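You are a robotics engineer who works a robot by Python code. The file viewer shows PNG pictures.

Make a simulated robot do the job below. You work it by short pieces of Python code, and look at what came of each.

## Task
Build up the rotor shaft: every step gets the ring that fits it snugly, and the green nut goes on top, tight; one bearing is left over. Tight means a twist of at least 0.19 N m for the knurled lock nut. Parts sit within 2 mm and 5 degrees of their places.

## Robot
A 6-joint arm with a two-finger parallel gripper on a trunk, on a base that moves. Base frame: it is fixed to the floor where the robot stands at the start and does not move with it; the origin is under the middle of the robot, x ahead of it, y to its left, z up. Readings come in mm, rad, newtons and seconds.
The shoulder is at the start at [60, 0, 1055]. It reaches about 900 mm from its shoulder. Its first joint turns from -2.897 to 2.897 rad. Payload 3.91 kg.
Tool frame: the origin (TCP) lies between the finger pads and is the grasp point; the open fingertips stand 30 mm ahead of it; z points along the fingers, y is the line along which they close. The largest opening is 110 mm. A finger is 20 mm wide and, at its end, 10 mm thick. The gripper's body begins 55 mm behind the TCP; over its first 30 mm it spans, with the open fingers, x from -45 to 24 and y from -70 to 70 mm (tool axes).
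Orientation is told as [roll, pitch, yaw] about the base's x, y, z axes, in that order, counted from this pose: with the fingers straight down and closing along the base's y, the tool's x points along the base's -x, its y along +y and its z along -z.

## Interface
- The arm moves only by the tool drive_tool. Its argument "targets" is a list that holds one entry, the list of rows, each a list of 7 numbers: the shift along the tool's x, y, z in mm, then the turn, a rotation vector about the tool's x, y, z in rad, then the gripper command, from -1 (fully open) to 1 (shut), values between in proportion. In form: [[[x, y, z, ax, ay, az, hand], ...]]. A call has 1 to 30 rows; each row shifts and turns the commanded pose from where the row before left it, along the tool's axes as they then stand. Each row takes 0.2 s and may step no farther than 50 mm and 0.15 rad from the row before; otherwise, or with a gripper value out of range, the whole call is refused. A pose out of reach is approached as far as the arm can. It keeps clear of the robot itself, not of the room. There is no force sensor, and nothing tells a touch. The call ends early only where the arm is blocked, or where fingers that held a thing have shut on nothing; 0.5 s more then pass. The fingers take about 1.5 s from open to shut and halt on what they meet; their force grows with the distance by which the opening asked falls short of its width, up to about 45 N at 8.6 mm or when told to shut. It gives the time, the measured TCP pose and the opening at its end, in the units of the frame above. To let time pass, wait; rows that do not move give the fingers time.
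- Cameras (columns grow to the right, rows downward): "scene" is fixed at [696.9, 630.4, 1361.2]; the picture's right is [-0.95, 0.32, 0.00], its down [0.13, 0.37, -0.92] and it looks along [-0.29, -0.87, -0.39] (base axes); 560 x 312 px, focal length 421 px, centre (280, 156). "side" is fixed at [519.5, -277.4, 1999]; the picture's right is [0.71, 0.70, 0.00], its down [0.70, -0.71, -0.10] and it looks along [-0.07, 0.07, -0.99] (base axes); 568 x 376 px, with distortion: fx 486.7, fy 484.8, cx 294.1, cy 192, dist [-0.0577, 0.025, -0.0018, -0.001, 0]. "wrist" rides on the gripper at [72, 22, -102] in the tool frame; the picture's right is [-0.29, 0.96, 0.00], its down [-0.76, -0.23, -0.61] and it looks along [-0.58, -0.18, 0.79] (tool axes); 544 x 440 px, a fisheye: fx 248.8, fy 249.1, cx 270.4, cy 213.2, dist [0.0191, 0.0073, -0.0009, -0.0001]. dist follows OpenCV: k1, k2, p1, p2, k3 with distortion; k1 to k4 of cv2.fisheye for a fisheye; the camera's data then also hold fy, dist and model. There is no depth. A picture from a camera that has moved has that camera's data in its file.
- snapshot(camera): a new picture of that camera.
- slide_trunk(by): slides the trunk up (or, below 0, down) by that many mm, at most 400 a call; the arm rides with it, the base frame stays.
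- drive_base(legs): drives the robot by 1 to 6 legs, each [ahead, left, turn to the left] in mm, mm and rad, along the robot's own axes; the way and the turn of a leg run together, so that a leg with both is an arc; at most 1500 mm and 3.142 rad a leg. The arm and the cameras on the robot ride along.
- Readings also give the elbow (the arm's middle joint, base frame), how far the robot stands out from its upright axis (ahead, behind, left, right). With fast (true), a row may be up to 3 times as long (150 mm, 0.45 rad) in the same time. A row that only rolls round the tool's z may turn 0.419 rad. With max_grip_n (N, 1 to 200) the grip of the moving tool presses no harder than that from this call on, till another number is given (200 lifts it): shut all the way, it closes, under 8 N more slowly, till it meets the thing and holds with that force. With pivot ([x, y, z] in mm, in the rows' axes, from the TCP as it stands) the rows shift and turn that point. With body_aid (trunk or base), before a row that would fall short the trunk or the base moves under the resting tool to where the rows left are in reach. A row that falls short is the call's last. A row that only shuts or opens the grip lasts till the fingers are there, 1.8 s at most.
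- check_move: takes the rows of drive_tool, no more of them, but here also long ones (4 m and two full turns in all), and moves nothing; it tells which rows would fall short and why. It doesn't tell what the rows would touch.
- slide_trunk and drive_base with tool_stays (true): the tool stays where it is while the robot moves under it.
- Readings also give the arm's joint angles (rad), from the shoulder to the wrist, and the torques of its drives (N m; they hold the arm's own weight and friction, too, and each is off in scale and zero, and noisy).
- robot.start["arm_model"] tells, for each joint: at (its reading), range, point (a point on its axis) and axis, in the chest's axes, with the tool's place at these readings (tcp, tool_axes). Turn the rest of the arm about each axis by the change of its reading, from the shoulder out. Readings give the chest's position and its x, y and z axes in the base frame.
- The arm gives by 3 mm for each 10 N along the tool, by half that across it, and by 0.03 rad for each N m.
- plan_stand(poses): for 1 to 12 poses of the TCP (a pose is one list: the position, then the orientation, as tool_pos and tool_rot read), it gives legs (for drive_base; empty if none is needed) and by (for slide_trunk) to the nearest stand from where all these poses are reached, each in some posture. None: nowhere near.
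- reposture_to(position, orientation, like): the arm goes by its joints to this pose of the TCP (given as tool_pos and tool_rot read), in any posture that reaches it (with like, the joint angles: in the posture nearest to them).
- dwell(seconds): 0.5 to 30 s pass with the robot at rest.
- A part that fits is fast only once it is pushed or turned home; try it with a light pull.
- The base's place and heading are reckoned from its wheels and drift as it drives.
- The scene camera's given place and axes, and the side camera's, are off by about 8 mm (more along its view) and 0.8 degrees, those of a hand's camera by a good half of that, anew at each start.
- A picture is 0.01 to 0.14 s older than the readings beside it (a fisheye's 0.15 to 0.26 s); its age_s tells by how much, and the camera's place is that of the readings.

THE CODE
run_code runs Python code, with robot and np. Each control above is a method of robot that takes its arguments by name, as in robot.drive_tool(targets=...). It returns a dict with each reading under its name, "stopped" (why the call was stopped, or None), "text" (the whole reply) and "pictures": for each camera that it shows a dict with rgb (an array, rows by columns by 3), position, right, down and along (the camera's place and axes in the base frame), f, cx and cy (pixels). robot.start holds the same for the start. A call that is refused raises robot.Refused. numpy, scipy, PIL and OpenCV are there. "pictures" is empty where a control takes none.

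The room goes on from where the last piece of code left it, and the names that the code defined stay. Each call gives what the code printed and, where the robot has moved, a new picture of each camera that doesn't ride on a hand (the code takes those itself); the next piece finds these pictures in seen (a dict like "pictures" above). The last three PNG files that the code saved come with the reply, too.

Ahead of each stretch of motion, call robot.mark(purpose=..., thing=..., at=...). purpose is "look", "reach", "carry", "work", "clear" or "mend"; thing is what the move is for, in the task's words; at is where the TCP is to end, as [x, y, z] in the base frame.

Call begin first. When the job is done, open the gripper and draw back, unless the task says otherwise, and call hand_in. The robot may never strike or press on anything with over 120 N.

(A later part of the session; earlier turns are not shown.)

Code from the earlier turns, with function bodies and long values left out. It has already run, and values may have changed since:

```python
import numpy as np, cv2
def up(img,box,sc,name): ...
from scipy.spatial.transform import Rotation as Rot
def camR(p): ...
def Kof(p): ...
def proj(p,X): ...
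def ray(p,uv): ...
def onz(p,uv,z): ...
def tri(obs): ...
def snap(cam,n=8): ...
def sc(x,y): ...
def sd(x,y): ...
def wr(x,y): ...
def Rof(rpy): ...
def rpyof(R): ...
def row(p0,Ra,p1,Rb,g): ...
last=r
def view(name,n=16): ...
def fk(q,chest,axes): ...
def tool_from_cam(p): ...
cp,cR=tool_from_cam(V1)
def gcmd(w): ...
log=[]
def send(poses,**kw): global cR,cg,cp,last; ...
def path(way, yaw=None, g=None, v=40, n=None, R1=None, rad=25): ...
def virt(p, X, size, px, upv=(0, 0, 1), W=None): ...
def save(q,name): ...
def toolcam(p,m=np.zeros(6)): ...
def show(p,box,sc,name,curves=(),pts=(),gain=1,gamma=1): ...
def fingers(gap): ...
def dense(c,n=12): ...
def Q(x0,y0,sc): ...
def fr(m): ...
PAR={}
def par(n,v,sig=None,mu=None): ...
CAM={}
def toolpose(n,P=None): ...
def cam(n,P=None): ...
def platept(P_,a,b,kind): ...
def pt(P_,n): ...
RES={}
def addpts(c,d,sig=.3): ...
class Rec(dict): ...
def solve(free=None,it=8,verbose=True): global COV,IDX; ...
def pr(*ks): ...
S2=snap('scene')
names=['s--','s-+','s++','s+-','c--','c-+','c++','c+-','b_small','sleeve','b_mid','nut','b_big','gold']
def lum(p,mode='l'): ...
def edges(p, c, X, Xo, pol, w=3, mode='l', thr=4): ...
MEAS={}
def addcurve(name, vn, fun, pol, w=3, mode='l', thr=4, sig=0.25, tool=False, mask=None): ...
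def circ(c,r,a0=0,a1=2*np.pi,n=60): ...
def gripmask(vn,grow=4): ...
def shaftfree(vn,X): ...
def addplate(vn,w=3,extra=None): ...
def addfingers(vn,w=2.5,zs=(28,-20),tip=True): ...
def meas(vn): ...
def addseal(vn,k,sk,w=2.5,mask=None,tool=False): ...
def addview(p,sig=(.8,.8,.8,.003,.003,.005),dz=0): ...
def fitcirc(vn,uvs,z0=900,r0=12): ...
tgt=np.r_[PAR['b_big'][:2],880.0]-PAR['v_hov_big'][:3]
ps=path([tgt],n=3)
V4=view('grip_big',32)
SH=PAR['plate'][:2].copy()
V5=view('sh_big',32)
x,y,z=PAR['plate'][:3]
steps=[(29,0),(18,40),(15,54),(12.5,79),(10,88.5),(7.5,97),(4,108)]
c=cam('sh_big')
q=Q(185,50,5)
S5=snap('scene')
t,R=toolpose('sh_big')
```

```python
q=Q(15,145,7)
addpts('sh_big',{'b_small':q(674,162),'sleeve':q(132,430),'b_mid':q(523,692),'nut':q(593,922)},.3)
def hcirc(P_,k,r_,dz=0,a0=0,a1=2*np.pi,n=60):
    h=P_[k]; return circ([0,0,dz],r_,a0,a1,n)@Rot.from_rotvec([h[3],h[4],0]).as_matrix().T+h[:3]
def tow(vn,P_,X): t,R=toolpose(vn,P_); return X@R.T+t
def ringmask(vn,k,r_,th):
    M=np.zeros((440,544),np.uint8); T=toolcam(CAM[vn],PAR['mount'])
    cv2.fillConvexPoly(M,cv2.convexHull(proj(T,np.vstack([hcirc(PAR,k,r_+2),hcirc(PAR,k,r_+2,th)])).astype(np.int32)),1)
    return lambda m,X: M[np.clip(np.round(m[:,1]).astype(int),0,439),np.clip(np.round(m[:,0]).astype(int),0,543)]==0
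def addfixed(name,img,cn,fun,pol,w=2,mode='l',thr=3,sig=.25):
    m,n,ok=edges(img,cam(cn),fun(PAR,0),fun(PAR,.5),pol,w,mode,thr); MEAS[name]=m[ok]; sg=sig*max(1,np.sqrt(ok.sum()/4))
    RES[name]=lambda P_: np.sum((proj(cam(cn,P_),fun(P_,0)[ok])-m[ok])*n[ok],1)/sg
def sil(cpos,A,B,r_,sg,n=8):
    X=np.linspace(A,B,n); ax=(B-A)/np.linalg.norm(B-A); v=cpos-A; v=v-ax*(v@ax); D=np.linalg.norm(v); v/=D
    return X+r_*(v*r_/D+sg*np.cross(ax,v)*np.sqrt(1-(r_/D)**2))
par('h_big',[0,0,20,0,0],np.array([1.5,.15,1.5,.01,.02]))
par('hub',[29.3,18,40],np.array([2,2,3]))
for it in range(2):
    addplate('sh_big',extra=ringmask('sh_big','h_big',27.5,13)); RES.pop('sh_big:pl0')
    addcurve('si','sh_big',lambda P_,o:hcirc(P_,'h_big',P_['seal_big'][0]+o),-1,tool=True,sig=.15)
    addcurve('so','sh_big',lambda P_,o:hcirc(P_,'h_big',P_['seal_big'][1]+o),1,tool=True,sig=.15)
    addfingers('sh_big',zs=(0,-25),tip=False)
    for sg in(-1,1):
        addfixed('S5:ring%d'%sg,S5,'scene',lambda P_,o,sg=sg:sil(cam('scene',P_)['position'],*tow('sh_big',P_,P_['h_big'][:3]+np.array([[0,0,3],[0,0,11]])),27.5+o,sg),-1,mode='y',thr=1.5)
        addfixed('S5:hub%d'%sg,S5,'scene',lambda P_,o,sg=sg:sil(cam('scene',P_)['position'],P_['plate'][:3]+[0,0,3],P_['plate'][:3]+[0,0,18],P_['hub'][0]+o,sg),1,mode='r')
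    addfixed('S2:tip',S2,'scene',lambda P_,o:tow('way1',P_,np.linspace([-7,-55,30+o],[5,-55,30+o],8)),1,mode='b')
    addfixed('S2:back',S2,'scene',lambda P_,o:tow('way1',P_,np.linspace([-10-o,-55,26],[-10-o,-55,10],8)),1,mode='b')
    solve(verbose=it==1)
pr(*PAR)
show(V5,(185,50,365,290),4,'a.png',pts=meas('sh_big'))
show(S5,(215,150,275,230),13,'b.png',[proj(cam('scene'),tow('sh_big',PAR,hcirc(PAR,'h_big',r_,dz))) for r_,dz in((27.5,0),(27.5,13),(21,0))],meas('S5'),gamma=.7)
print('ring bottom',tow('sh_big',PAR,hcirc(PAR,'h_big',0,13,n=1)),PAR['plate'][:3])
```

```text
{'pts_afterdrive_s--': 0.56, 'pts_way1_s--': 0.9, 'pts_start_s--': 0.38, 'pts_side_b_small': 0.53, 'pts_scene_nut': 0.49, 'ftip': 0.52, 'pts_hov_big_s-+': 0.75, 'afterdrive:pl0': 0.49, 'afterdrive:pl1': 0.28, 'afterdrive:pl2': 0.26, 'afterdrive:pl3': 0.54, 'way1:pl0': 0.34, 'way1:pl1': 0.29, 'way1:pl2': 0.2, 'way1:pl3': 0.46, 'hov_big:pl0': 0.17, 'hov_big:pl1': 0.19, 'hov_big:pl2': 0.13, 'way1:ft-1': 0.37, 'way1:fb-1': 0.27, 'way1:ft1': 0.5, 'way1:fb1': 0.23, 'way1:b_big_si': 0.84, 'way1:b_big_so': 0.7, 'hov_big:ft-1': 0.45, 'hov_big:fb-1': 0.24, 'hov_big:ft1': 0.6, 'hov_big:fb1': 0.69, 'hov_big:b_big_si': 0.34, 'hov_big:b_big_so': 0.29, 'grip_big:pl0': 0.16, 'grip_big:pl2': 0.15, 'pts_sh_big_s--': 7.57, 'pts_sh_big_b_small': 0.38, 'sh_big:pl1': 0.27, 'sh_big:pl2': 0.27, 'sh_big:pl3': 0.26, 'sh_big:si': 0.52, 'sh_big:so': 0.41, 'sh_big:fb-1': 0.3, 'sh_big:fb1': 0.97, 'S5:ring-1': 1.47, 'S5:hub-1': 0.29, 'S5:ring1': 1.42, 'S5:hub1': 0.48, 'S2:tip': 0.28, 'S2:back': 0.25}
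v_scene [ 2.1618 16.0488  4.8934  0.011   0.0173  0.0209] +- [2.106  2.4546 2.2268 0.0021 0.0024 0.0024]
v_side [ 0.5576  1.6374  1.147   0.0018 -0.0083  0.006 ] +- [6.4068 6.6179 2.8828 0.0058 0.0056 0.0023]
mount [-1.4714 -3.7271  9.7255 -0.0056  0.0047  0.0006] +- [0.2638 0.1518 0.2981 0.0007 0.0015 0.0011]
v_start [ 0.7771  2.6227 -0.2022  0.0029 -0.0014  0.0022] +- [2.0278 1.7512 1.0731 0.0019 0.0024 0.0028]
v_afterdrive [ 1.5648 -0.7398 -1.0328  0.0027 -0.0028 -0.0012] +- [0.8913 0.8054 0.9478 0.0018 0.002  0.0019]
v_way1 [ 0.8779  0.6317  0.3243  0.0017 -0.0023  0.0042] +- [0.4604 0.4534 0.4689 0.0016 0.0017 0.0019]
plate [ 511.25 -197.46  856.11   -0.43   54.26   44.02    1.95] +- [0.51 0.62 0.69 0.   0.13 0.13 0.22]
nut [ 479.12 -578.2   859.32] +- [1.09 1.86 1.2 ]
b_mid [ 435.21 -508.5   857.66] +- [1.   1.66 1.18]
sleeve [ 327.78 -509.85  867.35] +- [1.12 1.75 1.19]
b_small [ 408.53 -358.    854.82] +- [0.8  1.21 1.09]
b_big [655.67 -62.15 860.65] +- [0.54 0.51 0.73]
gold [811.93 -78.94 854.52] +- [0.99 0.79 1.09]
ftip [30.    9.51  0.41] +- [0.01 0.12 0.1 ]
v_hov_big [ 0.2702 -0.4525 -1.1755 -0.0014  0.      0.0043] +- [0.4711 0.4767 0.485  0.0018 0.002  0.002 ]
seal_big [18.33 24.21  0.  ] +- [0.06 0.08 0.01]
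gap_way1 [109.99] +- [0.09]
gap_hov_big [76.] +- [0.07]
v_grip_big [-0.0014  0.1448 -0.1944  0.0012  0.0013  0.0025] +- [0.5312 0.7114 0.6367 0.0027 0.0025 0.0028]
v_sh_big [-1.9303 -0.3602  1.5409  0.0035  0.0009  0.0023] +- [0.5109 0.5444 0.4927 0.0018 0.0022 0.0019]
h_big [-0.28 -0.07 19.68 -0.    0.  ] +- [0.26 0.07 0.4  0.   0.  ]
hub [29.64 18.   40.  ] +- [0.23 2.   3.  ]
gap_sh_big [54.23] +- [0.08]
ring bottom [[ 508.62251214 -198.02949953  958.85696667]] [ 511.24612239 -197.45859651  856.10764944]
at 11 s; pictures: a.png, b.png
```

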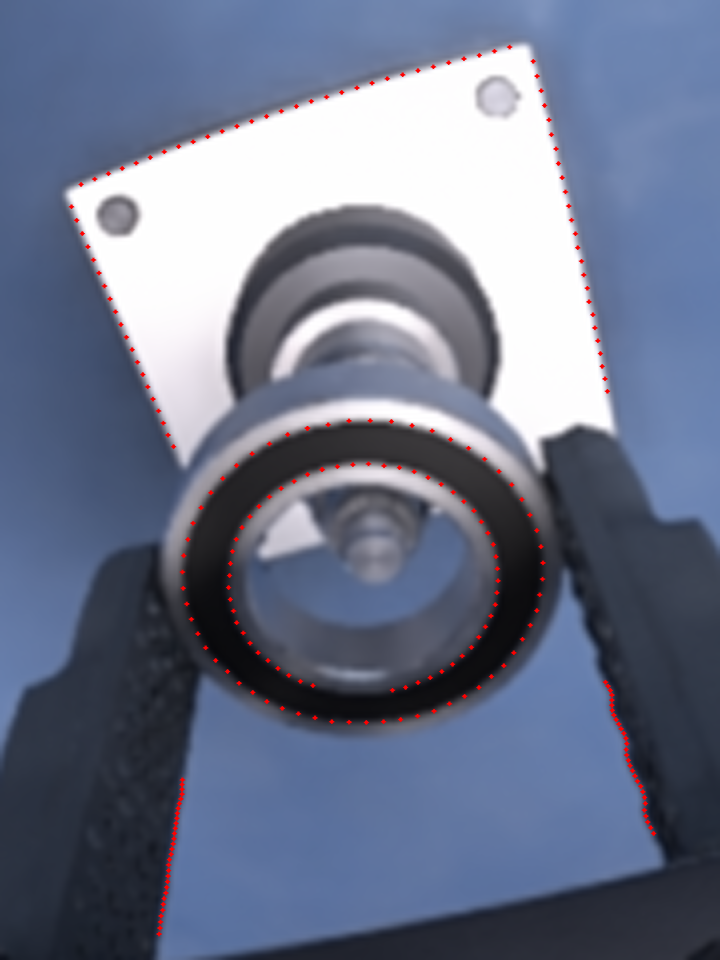

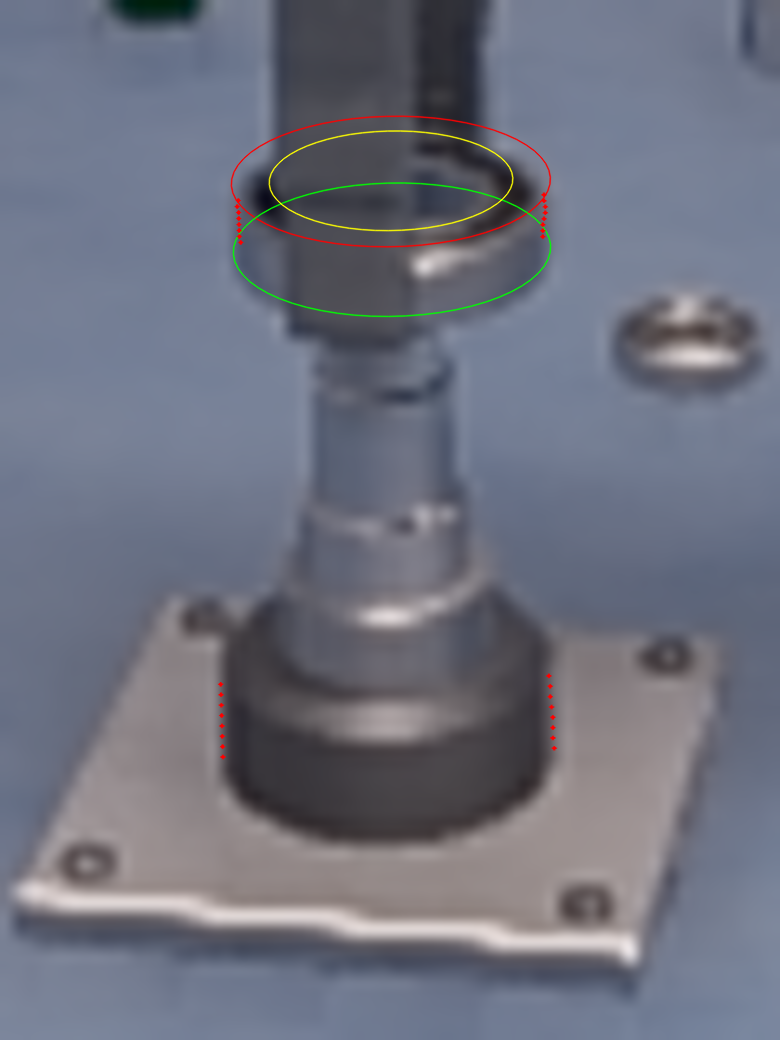

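```python
q=Q(185,50,5)
addpts('sh_big',{'s--':q(147,269),'s-+':q(621,121)},.2)
def near(vn): d=cam(vn)['position'][:2]-PAR['plate'][:2]; return np.arctan2(d[1],d[0])
def addhub(vn,collar=True,span=1.0,extra=None):
    a=near(vn)
    addcurve('hub',vn,lambda P_,o:circ(P_['plate'],P_['hub'][0]+o,a-span,a+span,25),1,2.5,'r',sig=.3,mask=extra)
    if collar: addcurve('col',vn,lambda P_,o:circ(P_['plate'][:3]+[0,0,P_['hub'][2]],P_['hub'][1]+o,a-1.3,a+1.3,25),-1,2.5,'r',sig=.25,mask=extra)
for it in range(2):
    addhub('way1');addhub('hov_big');addhub('afterdrive');addhub('grip_big',False,.8);addhub('sh_big',True,.7,ringmask('sh_big','h_big',27.5,13))
    addfixed('S5:so',S5,'scene',lambda P_,o:tow('sh_big',P_,hcirc(P_,'h_big',24.2+o,0,.55,1.5,12)),1,mode='r',sig=.3)
    addfixed('S5:bot',S5,'scene',lambda P_,o:tow('sh_big',P_,hcirc(P_,'h_big',27.2+o,12.8,.55,1.3,12)),-1,mode='y',thr=1.5,sig=.3)
    addfixed('S5:hubb',S5,'scene',lambda P_,o:circ(P_['plate'],P_['hub'][0]+o,.3,2.4,25),1,mode='r',sig=.25)
    solve(verbose=it==1)
pr('mount','plate','hub','h_big','seal_big',*[k for k in PAR if k[:2]=='v_'])
print('ring bottom',tow('sh_big',PAR,hcirc(PAR,'h_big',0,13,n=1)),PAR['plate'][:3])
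x,y,z=PAR['plate'][:3];c=cam('sh_big')
show(V5,(235,95,315,215),9,'a.png',[proj(c,circ([x,y,z+h],r_)) for r_,h in [(PAR['hub'][0],0),PAR['hub'][1:]]+steps[2:]])
```

```text
{'pts_afterdrive_s--': 0.53, 'pts_way1_s--': 0.92, 'pts_start_s--': 0.37, 'pts_side_b_small': 0.58, 'pts_scene_nut': 0.52, 'ftip': 0.53, 'pts_hov_big_s-+': 0.83, 'afterdrive:pl0': 0.51, 'afterdrive:pl1': 0.31, 'afterdrive:pl2': 0.29, 'afterdrive:pl3': 0.63, 'way1:pl0': 0.29, 'way1:pl1': 0.32, 'way1:pl2': 0.32, 'way1:pl3': 0.46, 'hov_big:pl0': 0.19, 'hov_big:pl1': 0.17, 'hov_big:pl2': 0.4, 'way1:ft-1': 0.42, 'way1:fb-1': 0.29, 'way1:ft1': 0.53, 'way1:fb1': 0.22, 'way1:b_big_si': 0.73, 'way1:b_big_so': 0.86, 'hov_big:ft-1': 0.44, 'hov_big:fb-1': 0.25, 'hov_big:ft1': 0.58, 'hov_big:fb1': 0.68, 'hov_big:b_big_si': 0.35, 'hov_big:b_big_so': 0.3, 'grip_big:pl0': 0.16, 'grip_big:pl2': 0.52, 'pts_sh_big_s--': 0.16, 'pts_sh_big_b_small': 0.56, 'sh_big:pl1': 0.72, 'sh_big:pl2': 0.42, 'sh_big:pl3': 0.57, 'sh_big:si': 0.46, 'sh_big:so': 0.51, 'sh_big:fb-1': 0.32, 'sh_big:fb1': 0.98, 'S5:ring-1': 1.15, 'S5:hub-1': 0.63, 'S5:ring1': 1.68, 'S5:hub1': 1.23, 'S2:tip': 0.38, 'S2:back': 0.47, 'way1:hub': 0.25, 'way1:col': 0.3, 'hov_big:hub': 0.59, 'hov_big:col': 0.51, 'afterdrive:hub': 0.82, 'afterdrive:col': 0.71, 'grip_big:hub': 0.59, 'sh_big:hub': 0.89, 'sh_big:col': 0.28, 'S5:so': 0.69, 'S5:bot': 1.01, 'S5:hubb': 0.33}
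mount [-1.516  -3.8107  9.8153 -0.006   0.0049  0.0003] +- [0.2496 0.1485 0.2927 0.0006 0.0014 0.001 ]
plate [ 511.22 -196.98  856.33   -0.43   54.16   43.94    1.86] +- [0.49 0.58 0.66 0.   0.12 0.12 0.21]
hub [28.94 18.58 40.01] +- [0.09 0.1  0.17]
h_big [-0.7  -0.17 20.44  0.   -0.  ] +- [0.24 0.06 0.36 0.   0.  ]
seal_big [18.4 24.3  0. ] +- [0.06 0.08 0.01]
v_scene [ 3.2801 16.399   7.1965  0.0136  0.0212  0.0222] +- [2.0633 2.3525 2.0636 0.002  0.0021 0.0024]
v_side [ 0.0726  1.6501  0.3198  0.0022 -0.0088  0.0061] +- [6.3925 6.6107 2.8586 0.0058 0.0056 0.0023]
v_start [ 0.8236  2.602  -0.1988  0.0027 -0.0012  0.0026] +- [2.0204 1.7502 1.0718 0.0019 0.0024 0.0028]
v_afterdrive [ 1.7779 -0.9985 -0.3684  0.0038 -0.0018 -0.0008] +- [0.8542 0.776  0.9219 0.0017 0.0019 0.0019]
v_way1 [ 1.2029  0.7397  0.5229  0.0028 -0.0005  0.0042] +- [0.4468 0.4322 0.4497 0.0014 0.0016 0.0019]
v_hov_big [ 0.1568 -0.0636 -0.8705 -0.0004 -0.0006  0.0041] +- [0.4599 0.4516 0.4685 0.0017 0.0017 0.0019]
v_grip_big [-0.5951 -0.9008 -0.3792  0.0059 -0.0031  0.0045] +- [0.5142 0.5968 0.5867 0.0024 0.0024 0.0027]
v_sh_big [-1.6526  0.3009  0.9105  0.0003  0.0002  0.0016] +- [0.4999 0.5132 0.4626 0.0015 0.002  0.0019]
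ring bottom [[ 509.28962074 -197.80443788  957.47126116]] [ 511.21557954 -196.98454323  856.33004243]
at 11 s; pictures: a.png
```

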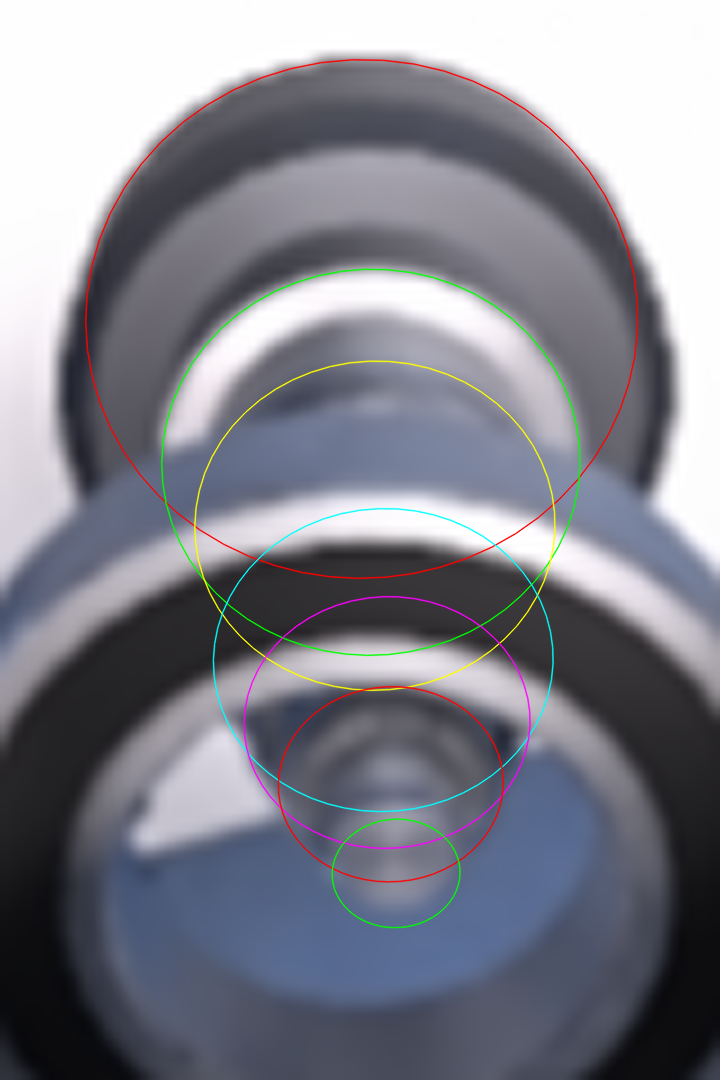

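```python
xy=cp[:2]+[1.95,.75]
send(path([np.r_[xy,975],np.r_[xy,946.5]],n=4,rad=8))
V6=view('sh_big2',32); addview(V6); S6=snap('scene')
def locate(vn,k=None,r_=0,th=0,hub=True):
    ex=ringmask(vn,k,r_,th) if k else None
    for w in(5,2.5):
        addplate(vn,w=w,extra=ex); RES.pop(vn+':pl0'); solve(['v_'+vn],verbose=False)
locate('sh_big2','h_big',27.5,13)
pr('v_sh_big2'); print('ring bottom',tow('sh_big2',PAR,hcirc(PAR,'h_big',0,13,n=1)),PAR['plate'][:3])
c=cam('sh_big2')
show(V6,(180,60,360,280),5,'a.png',[proj(c,circ([x,y,z+h],r_)) for r_,h in [(PAR['hub'][0],0),PAR['hub'][1:]]+steps[3:]],meas('sh_big2'))
show(V6,(225,150,335,270),9,'b.png')
show(S6,(215,150,275,230),13,'c.png',[proj(cam('scene'),tow('sh_big2',PAR,hcirc(PAR,'h_big',r_,dz))) for r_,dz in((27.5,0),(27.5,13))],gamma=.7)
```

```text
t 12.2 stopped None gap 54.3 
 cmd [ 512.3  -196.87  946.5 ] [ 0.    0.   -0.44] 
 read [511.0, -198.3, 947.4] [-0.002, 0.002, -0.438] 
 cam [ 511.74 -197.56  947.33] [-0.0027  0.0004 -0.4375] 
 fk [ 511.02 -198.26  946.75] [-0.002   0.003  -0.4381] 
 q [-0.019, 0.496, 0.0, 1.768, -0.003, 0.88, 0.023] tau [-0.1, -14.08, 0.17, -4.73, 0.04, 0.02, -0.05] chest [104.6, -15.7, 1055.3]
v_sh_big2 [-0.823  -0.8258  1.5789 -0.0011  0.0018  0.0002] +- [0.2651 0.2906 0.222  0.0028 0.0027 0.0019]
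ring bottom [[ 512.01496638 -198.22752896  914.63943408]] [ 511.21557954 -196.98454323  856.33004243]
at 12 s; pictures: scene, side, a.png, b.png, c.png
```

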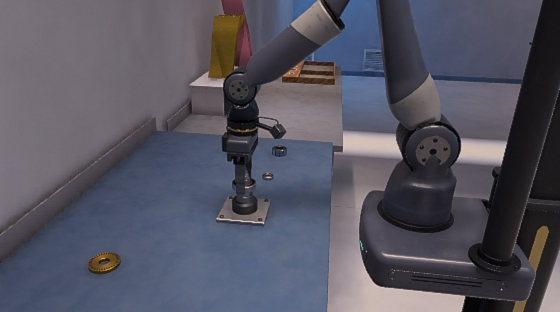

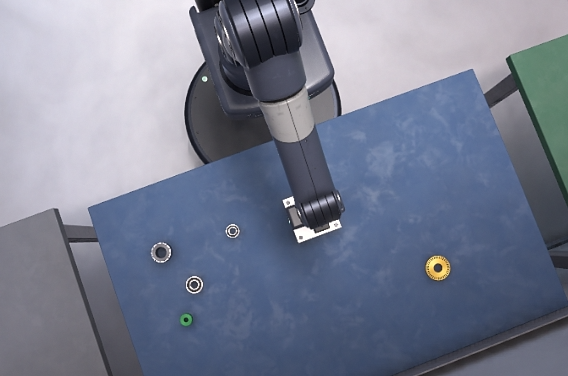

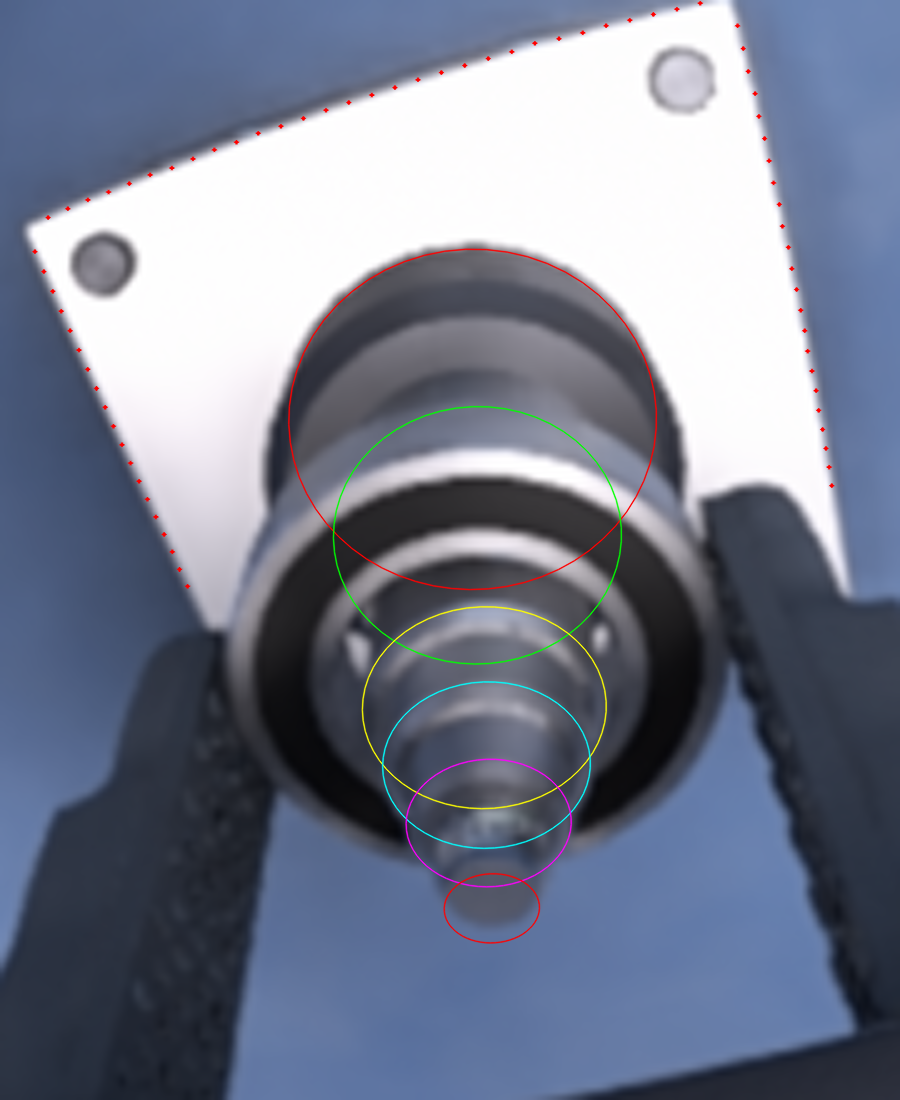

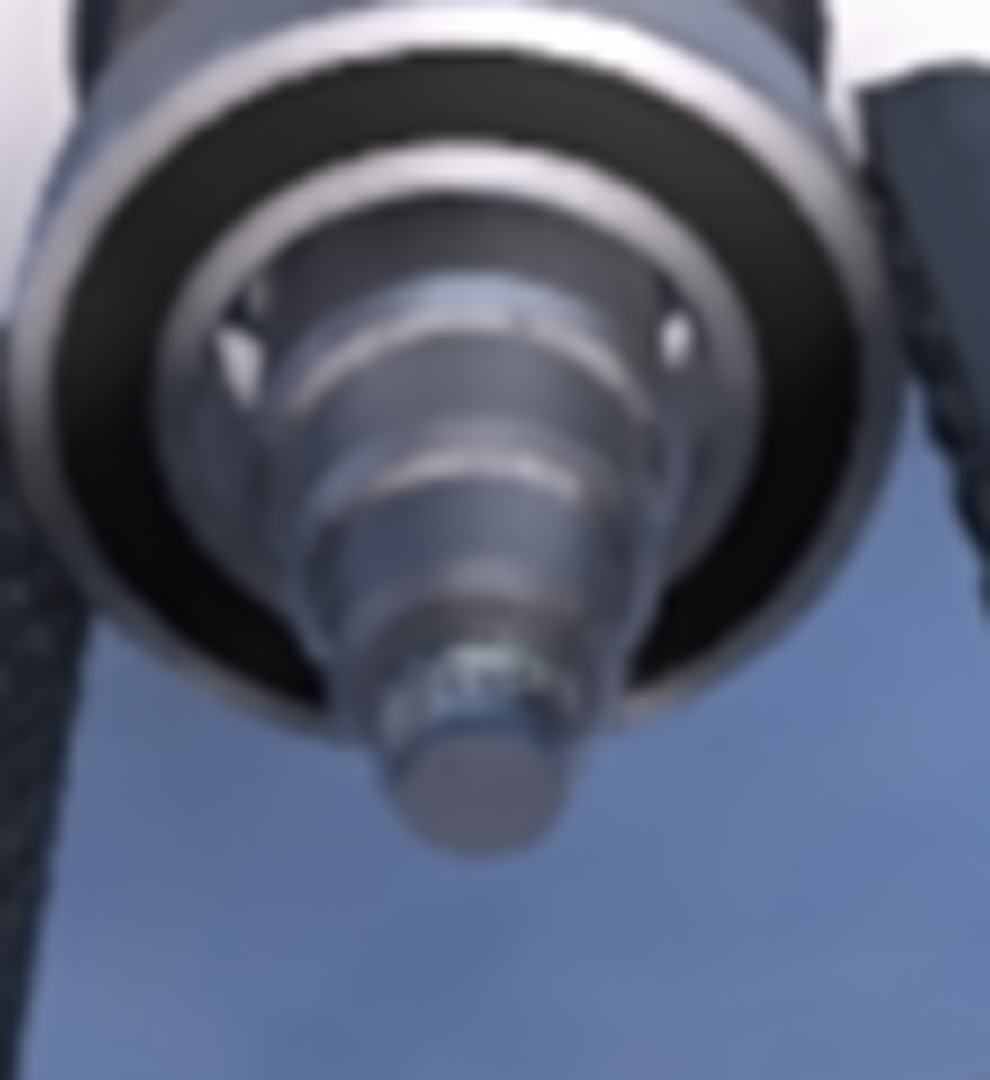

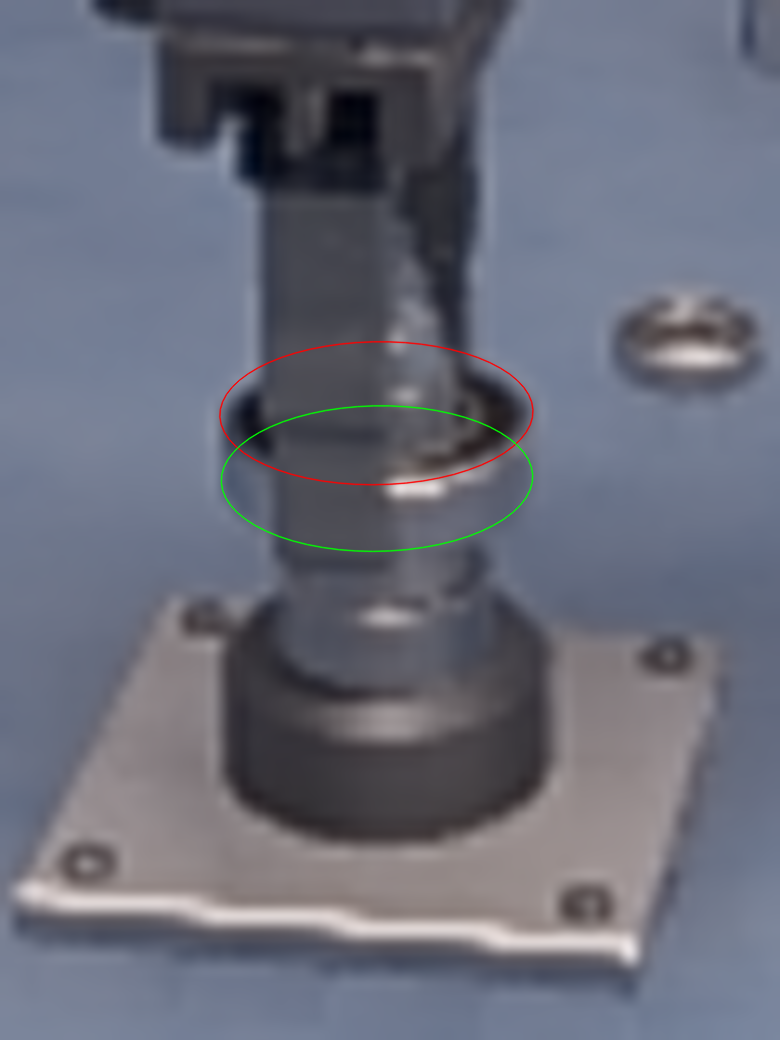

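```python
xy=cp[:2]+[-.6,1.1]
robot.mark(purpose="work",thing="large bearing",at=[float(xy[0]),float(xy[1]),929])
send([(np.r_[xy,zz],cR,1.0) for zz in(944.5,941.5,938,934,930,927,925)])
def check(vn,k,r_,th,sk=None):
    V=view(vn,24); addview(V,(1.5,1.5,8,.004,.004,.005)); PAR['v_'+vn][2]=(last['tool_pos'][2]+log[-1]['cam'][2])/2-cp[2]+.5
    locate(vn,k,r_,th)
    if sk:
        k2=k+'_'+vn; par(k2,PAR[k],np.array([.3,.1,3,.005,.02]))
        for w in(4,2):
            addcurve('si',vn,lambda P_,o:hcirc(P_,k2,P_[sk][0]+o,0,-1.5,2.0),-1,w,tool=True,sig=.15)
            addcurve('so',vn,lambda P_,o:hcirc(P_,k2,P_[sk][1]+o,0,-1.5,2.0),1,w,tool=True,sig=.15)
            solve([k2],verbose=False)
        k=k2; print('in hand',PAR[k].round(3))
    print('tool',toolpose(vn)[0].round(2),'ring bottom rel. plate',(tow(vn,PAR,hcirc(PAR,k,0,th,n=1))[0]-PAR['plate'][:3]).round(2))
    S=snap('scene'); V['S']=S
    show(V,(170,50,370,300),4,'a.png',pts=meas(vn))
    show(S,(215,150,275,230),11,'b.png',[proj(cam('scene'),tow(vn,PAR,hcirc(PAR,k,r_,dz))) for dz in(0,th)],gamma=.7)
    return V
V7=check('seat_big','h_big',27.5,13,'seal_big')
```

```text
t 13.8 stopped None gap 54.3 
 cmd [ 511.7  -195.77  925.  ] [ 0.    0.   -0.44] 
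 read [510.5, -196.4, 930.5] [-0.004, 0.002, -0.438] 
 cam [ 511.83 -196.97  931.82] [-0.0049 -0.0002 -0.4388] 
 fk [ 510.68 -197.26  931.93] [-0.0018  0.0005 -0.439 ] 
 q [-0.021, 0.527, 0.0, 1.782, -0.003, 0.833, 0.026] tau [-0.88, -7.44, 0.23, -1.58, 0.15, 0.05, 0.05] chest [104.1, -15.5, 1055.5]
in hand [-0.57  -0.169 20.149  0.002 -0.001]
tool [ 510.53 -196.54  930.69] ring bottom rel. plate [-0.27  0.03 41.21]
at 14 s; pictures: scene, side, a.png, b.png
```

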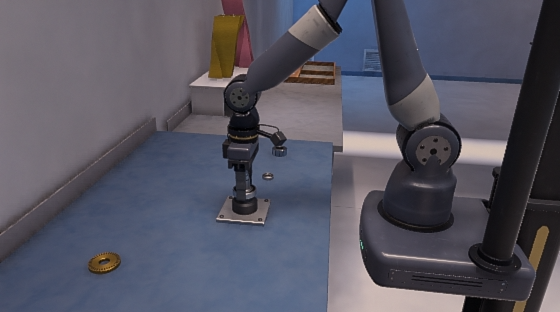

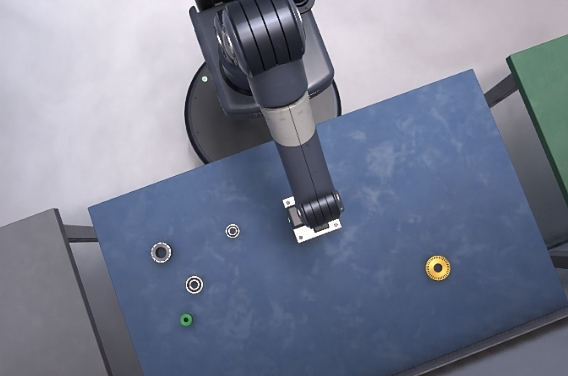

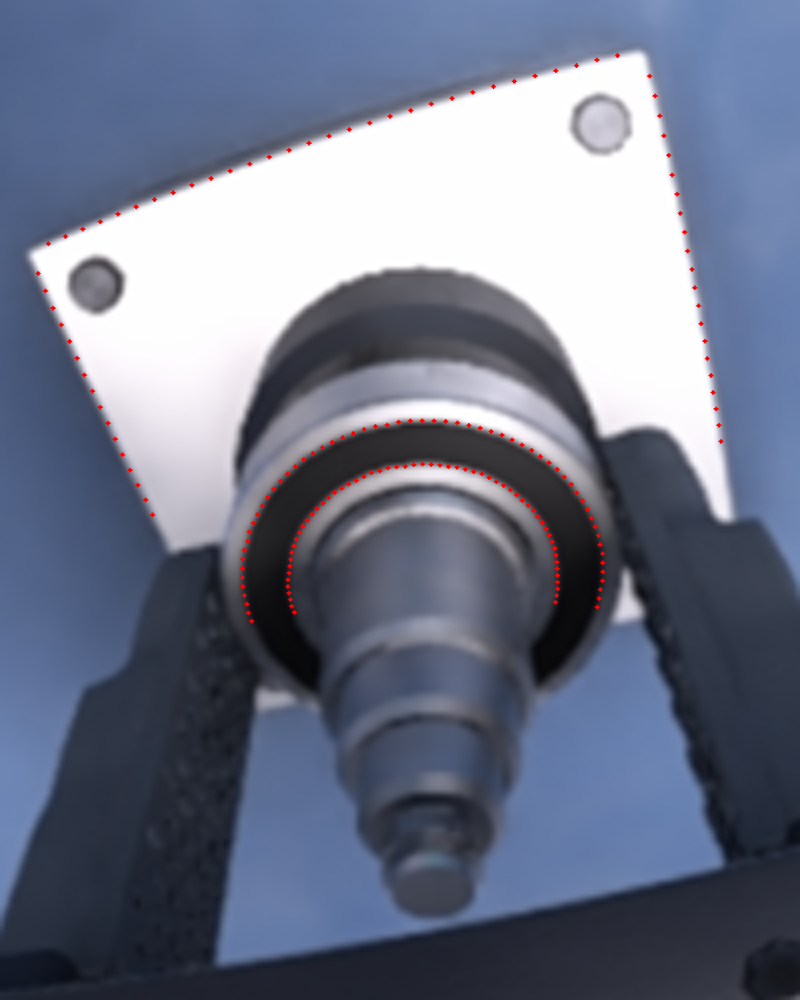

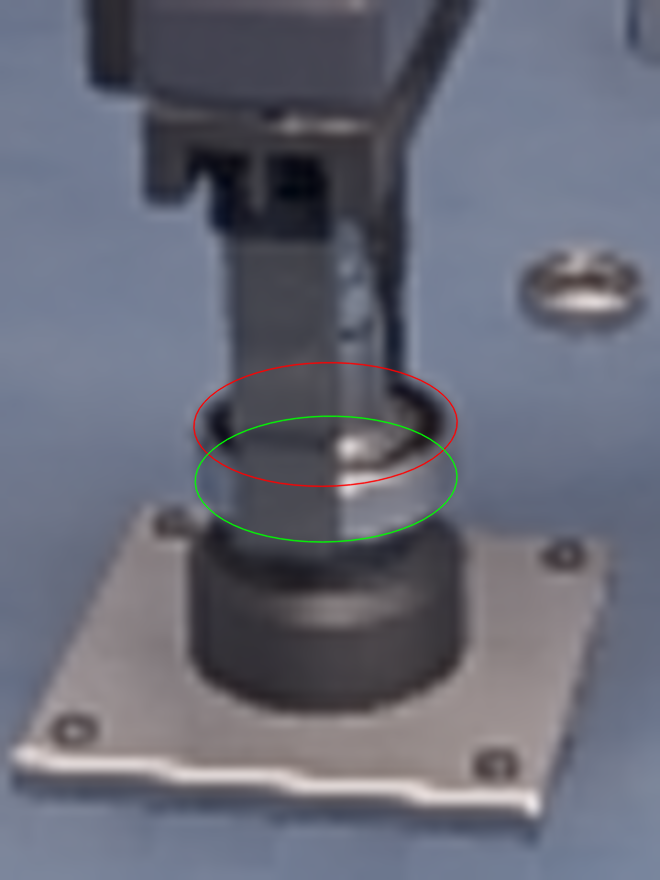

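```python
xy=cp[:2].copy()
send([(np.r_[xy,zz],cR,1.0) for zz in(921.5,918)])
V8=check('press_big','h_big',27.5,13,'seal_big')
a=show(V7,(225,140,335,290),5,None);b=show(V8,(225,140,335,290),5,None); save(np.hstack([a,b]),'c.png')
```

```text
t 14.5 stopped None gap 54.6 
 cmd [ 511.7  -195.77  918.  ] [ 0.    0.   -0.44] 
 read [511.8, -197.0, 929.2] [-0.002, -0.004, -0.442] 
 cam [ 511.49 -196.51  930.14] [-0.0021 -0.0055 -0.4418] 
 fk [ 510.44 -198.78  929.96] [-0.0016 -0.0044 -0.443 ] 
 q [-0.021, 0.532, 0.0, 1.784, -0.003, 0.822, 0.03] tau [-0.49, -2.5, 0.18, 1.25, 0.21, -0.34, -0.09] chest [103.1, -16.7, 1055.5]
in hand [-0.605 -0.172 20.013  0.001  0.002]
tool [ 510.67 -196.58  930.43] ring bottom rel. plate [-0.12 -0.   41.09]
at 15 s; pictures: scene, side, a.png, b.png, c.png
```

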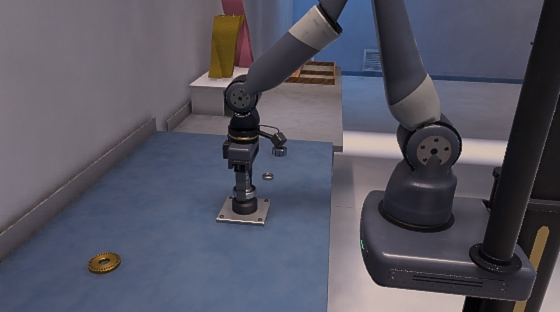

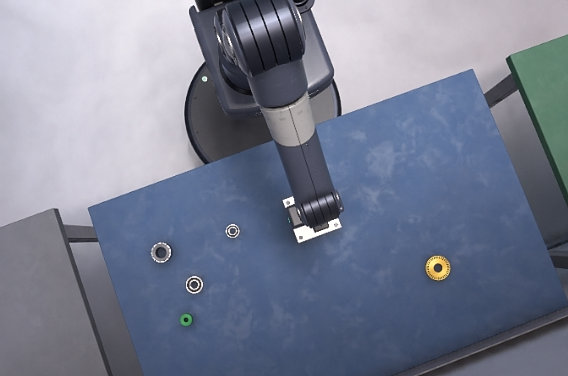

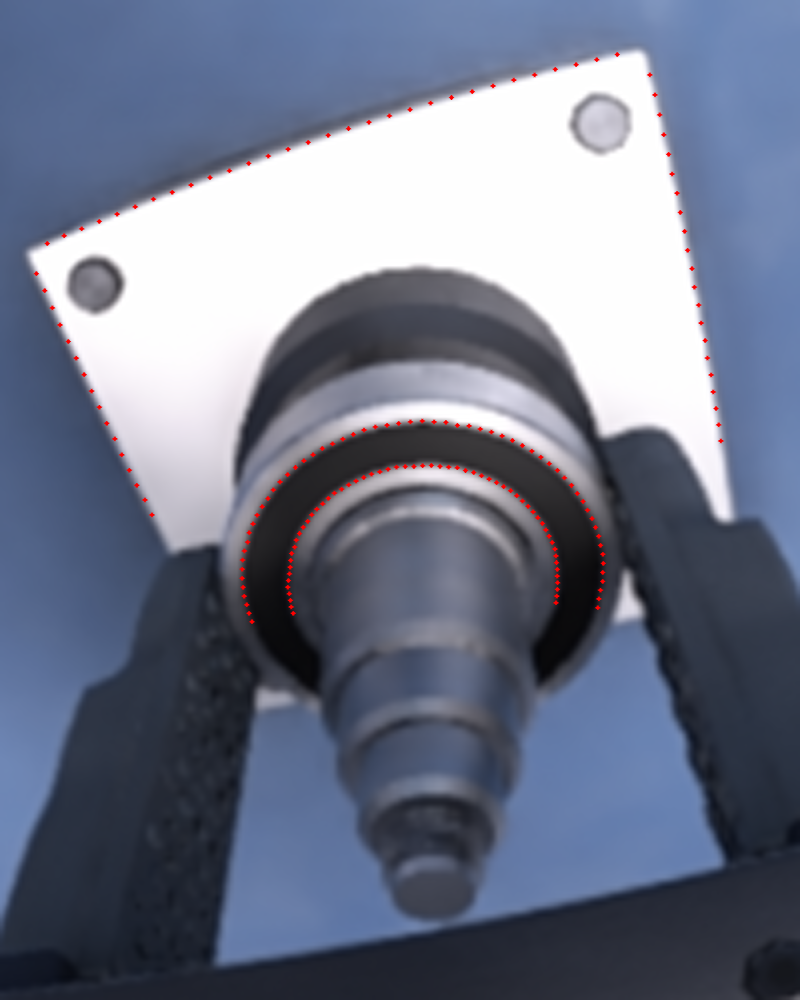

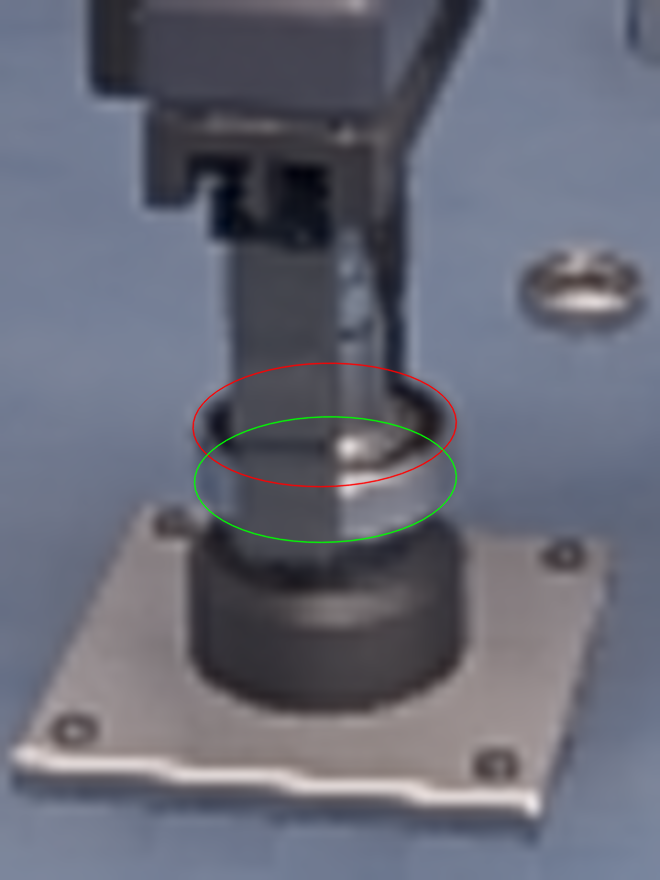

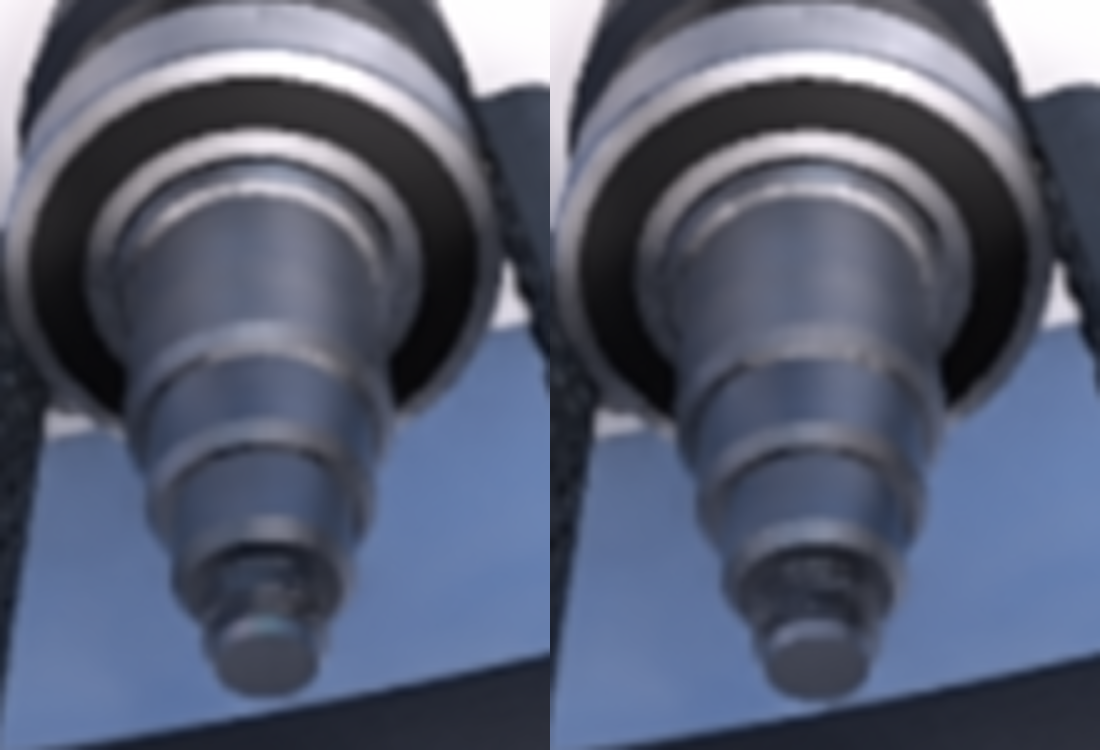

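```python
def unwrap(vn,img,zs,name=None,gamma=.7,sc=12,xs=(-20,20)):
    # picture of the plane through the shaft axis, facing the camera
    c=cam(vn); a=near(vn); e=np.array([-np.sin(a),np.cos(a),0]); u=np.arange(xs[0],xs[1],1/sc); zz=np.arange(zs[1],zs[0],-1/sc)
    U,Z=np.meshgrid(u,zz); X=PAR['plate'][:3]+U.ravel()[:,None]*e+Z.ravel()[:,None]*[0,0,1]
    uv=proj(c,X).astype(np.float32); o=cv2.remap(img['avg'].astype(np.float32),uv[:,0].reshape(U.shape),uv[:,1].reshape(U.shape),cv2.INTER_CUBIC); return o
c=cam('press_big'); x,y,z=PAR['plate'][:3]
st=[(18.4,54.1),(12.5,54),(10,79),(7.5,87),(5,96),(3.7,106.5)]
show(V8,(240,155,320,290),9,'a.png',[proj(c,circ([x-.12,y,z+h],r_)) for r_,h in st],gain=1.5)
show(V8,(240,155,320,290),9,'b.png',gain=1.5)
```

```text
at 15 s; pictures: a.png, b.png
```

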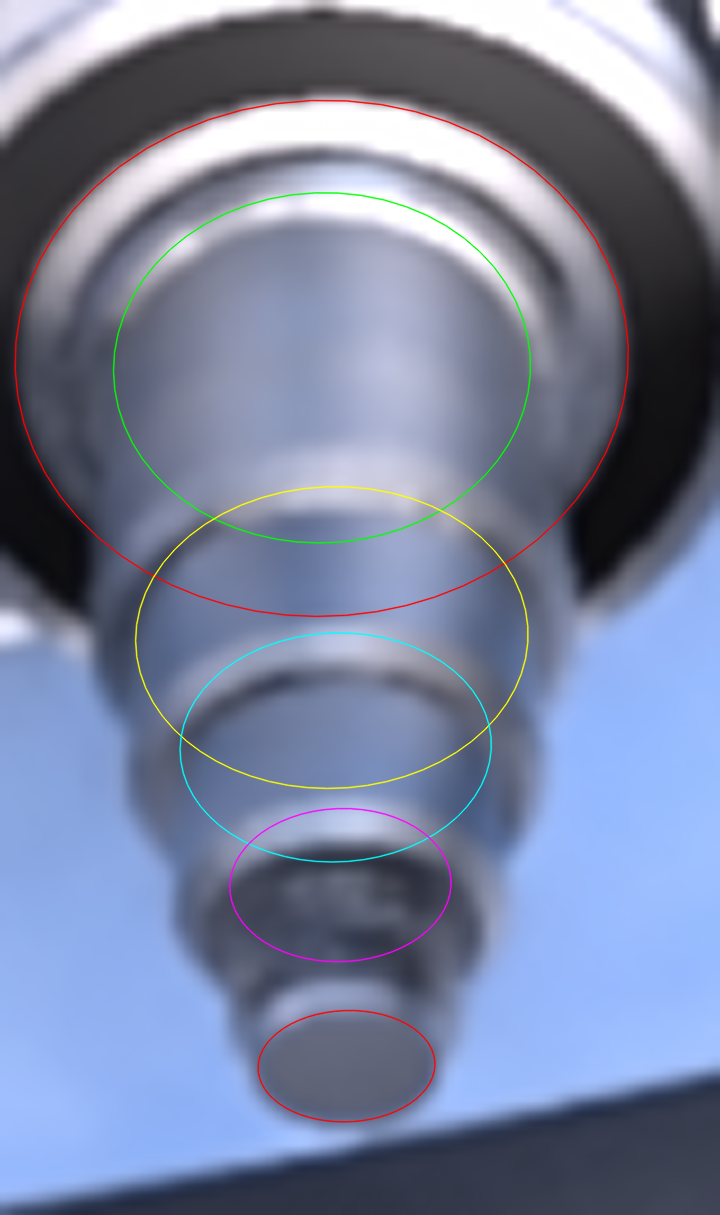

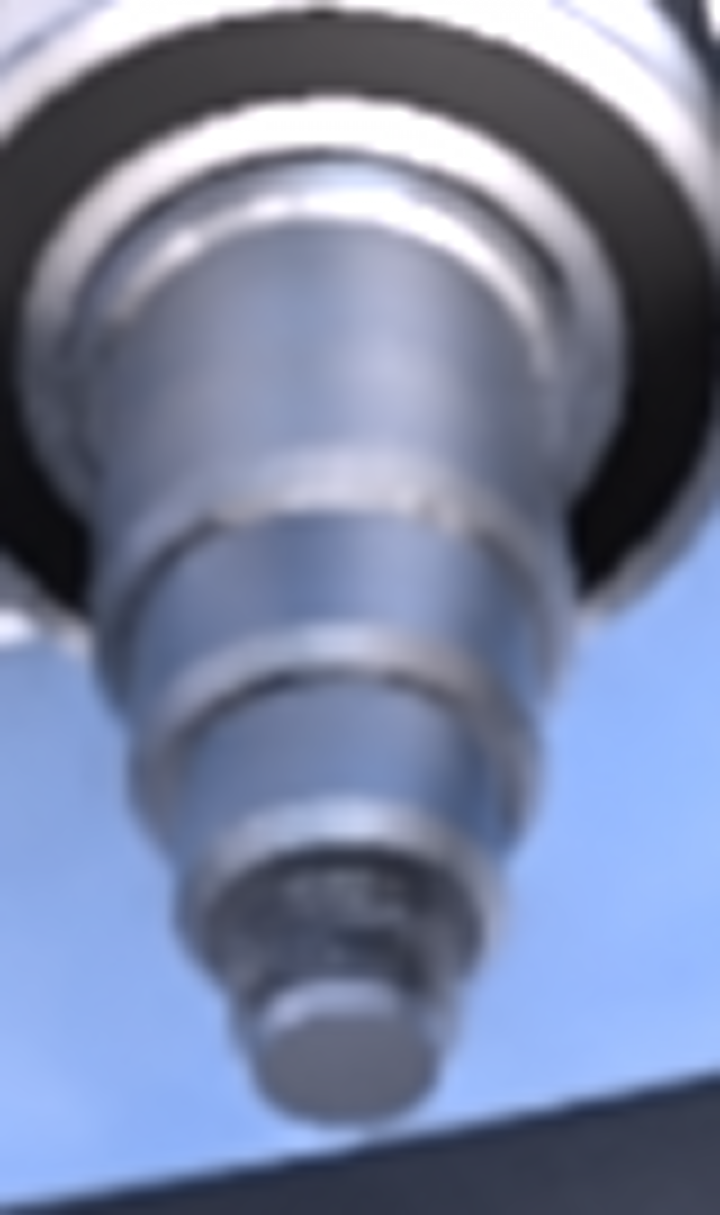

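```python
send([(np.r_[xy,zz],cR,1.0) for zz in(927,932.3)])
V9=check('pull_big','h_big',27.5,13,'seal_big')
a=show(V8,(225,140,335,290),5,None);b=show(V9,(225,140,335,290),5,None); save(np.hstack([a,b]),'c.png')
```

```text
t 15.3 stopped None gap 54.3 
 cmd [ 511.7  -195.77  932.3 ] [ 0.    0.   -0.44] 
 read [510.5, -197.1, 932.7] [-0.003, 0.002, -0.438] 
 cam [ 511.54 -196.82  933.75] [-0.0042  0.0007 -0.4379] 
 fk [ 509.44 -197.66  933.24] [-0.0018  0.001  -0.439 ] 
 q [-0.021, 0.522, 0.0, 1.782, -0.003, 0.838, 0.026] tau [-0.68, -13.2, 0.16, -4.14, 0.19, 0.21, 0.0] chest [103.3, -16.1, 1055.1]
in hand [-0.536 -0.161 18.339  0.002  0.002]
tool [ 510.62 -196.58  929.57] ring bottom rel. plate [-0.24  0.02 41.9 ]
at 15 s; pictures: scene, side, a.png, b.png, c.png
```

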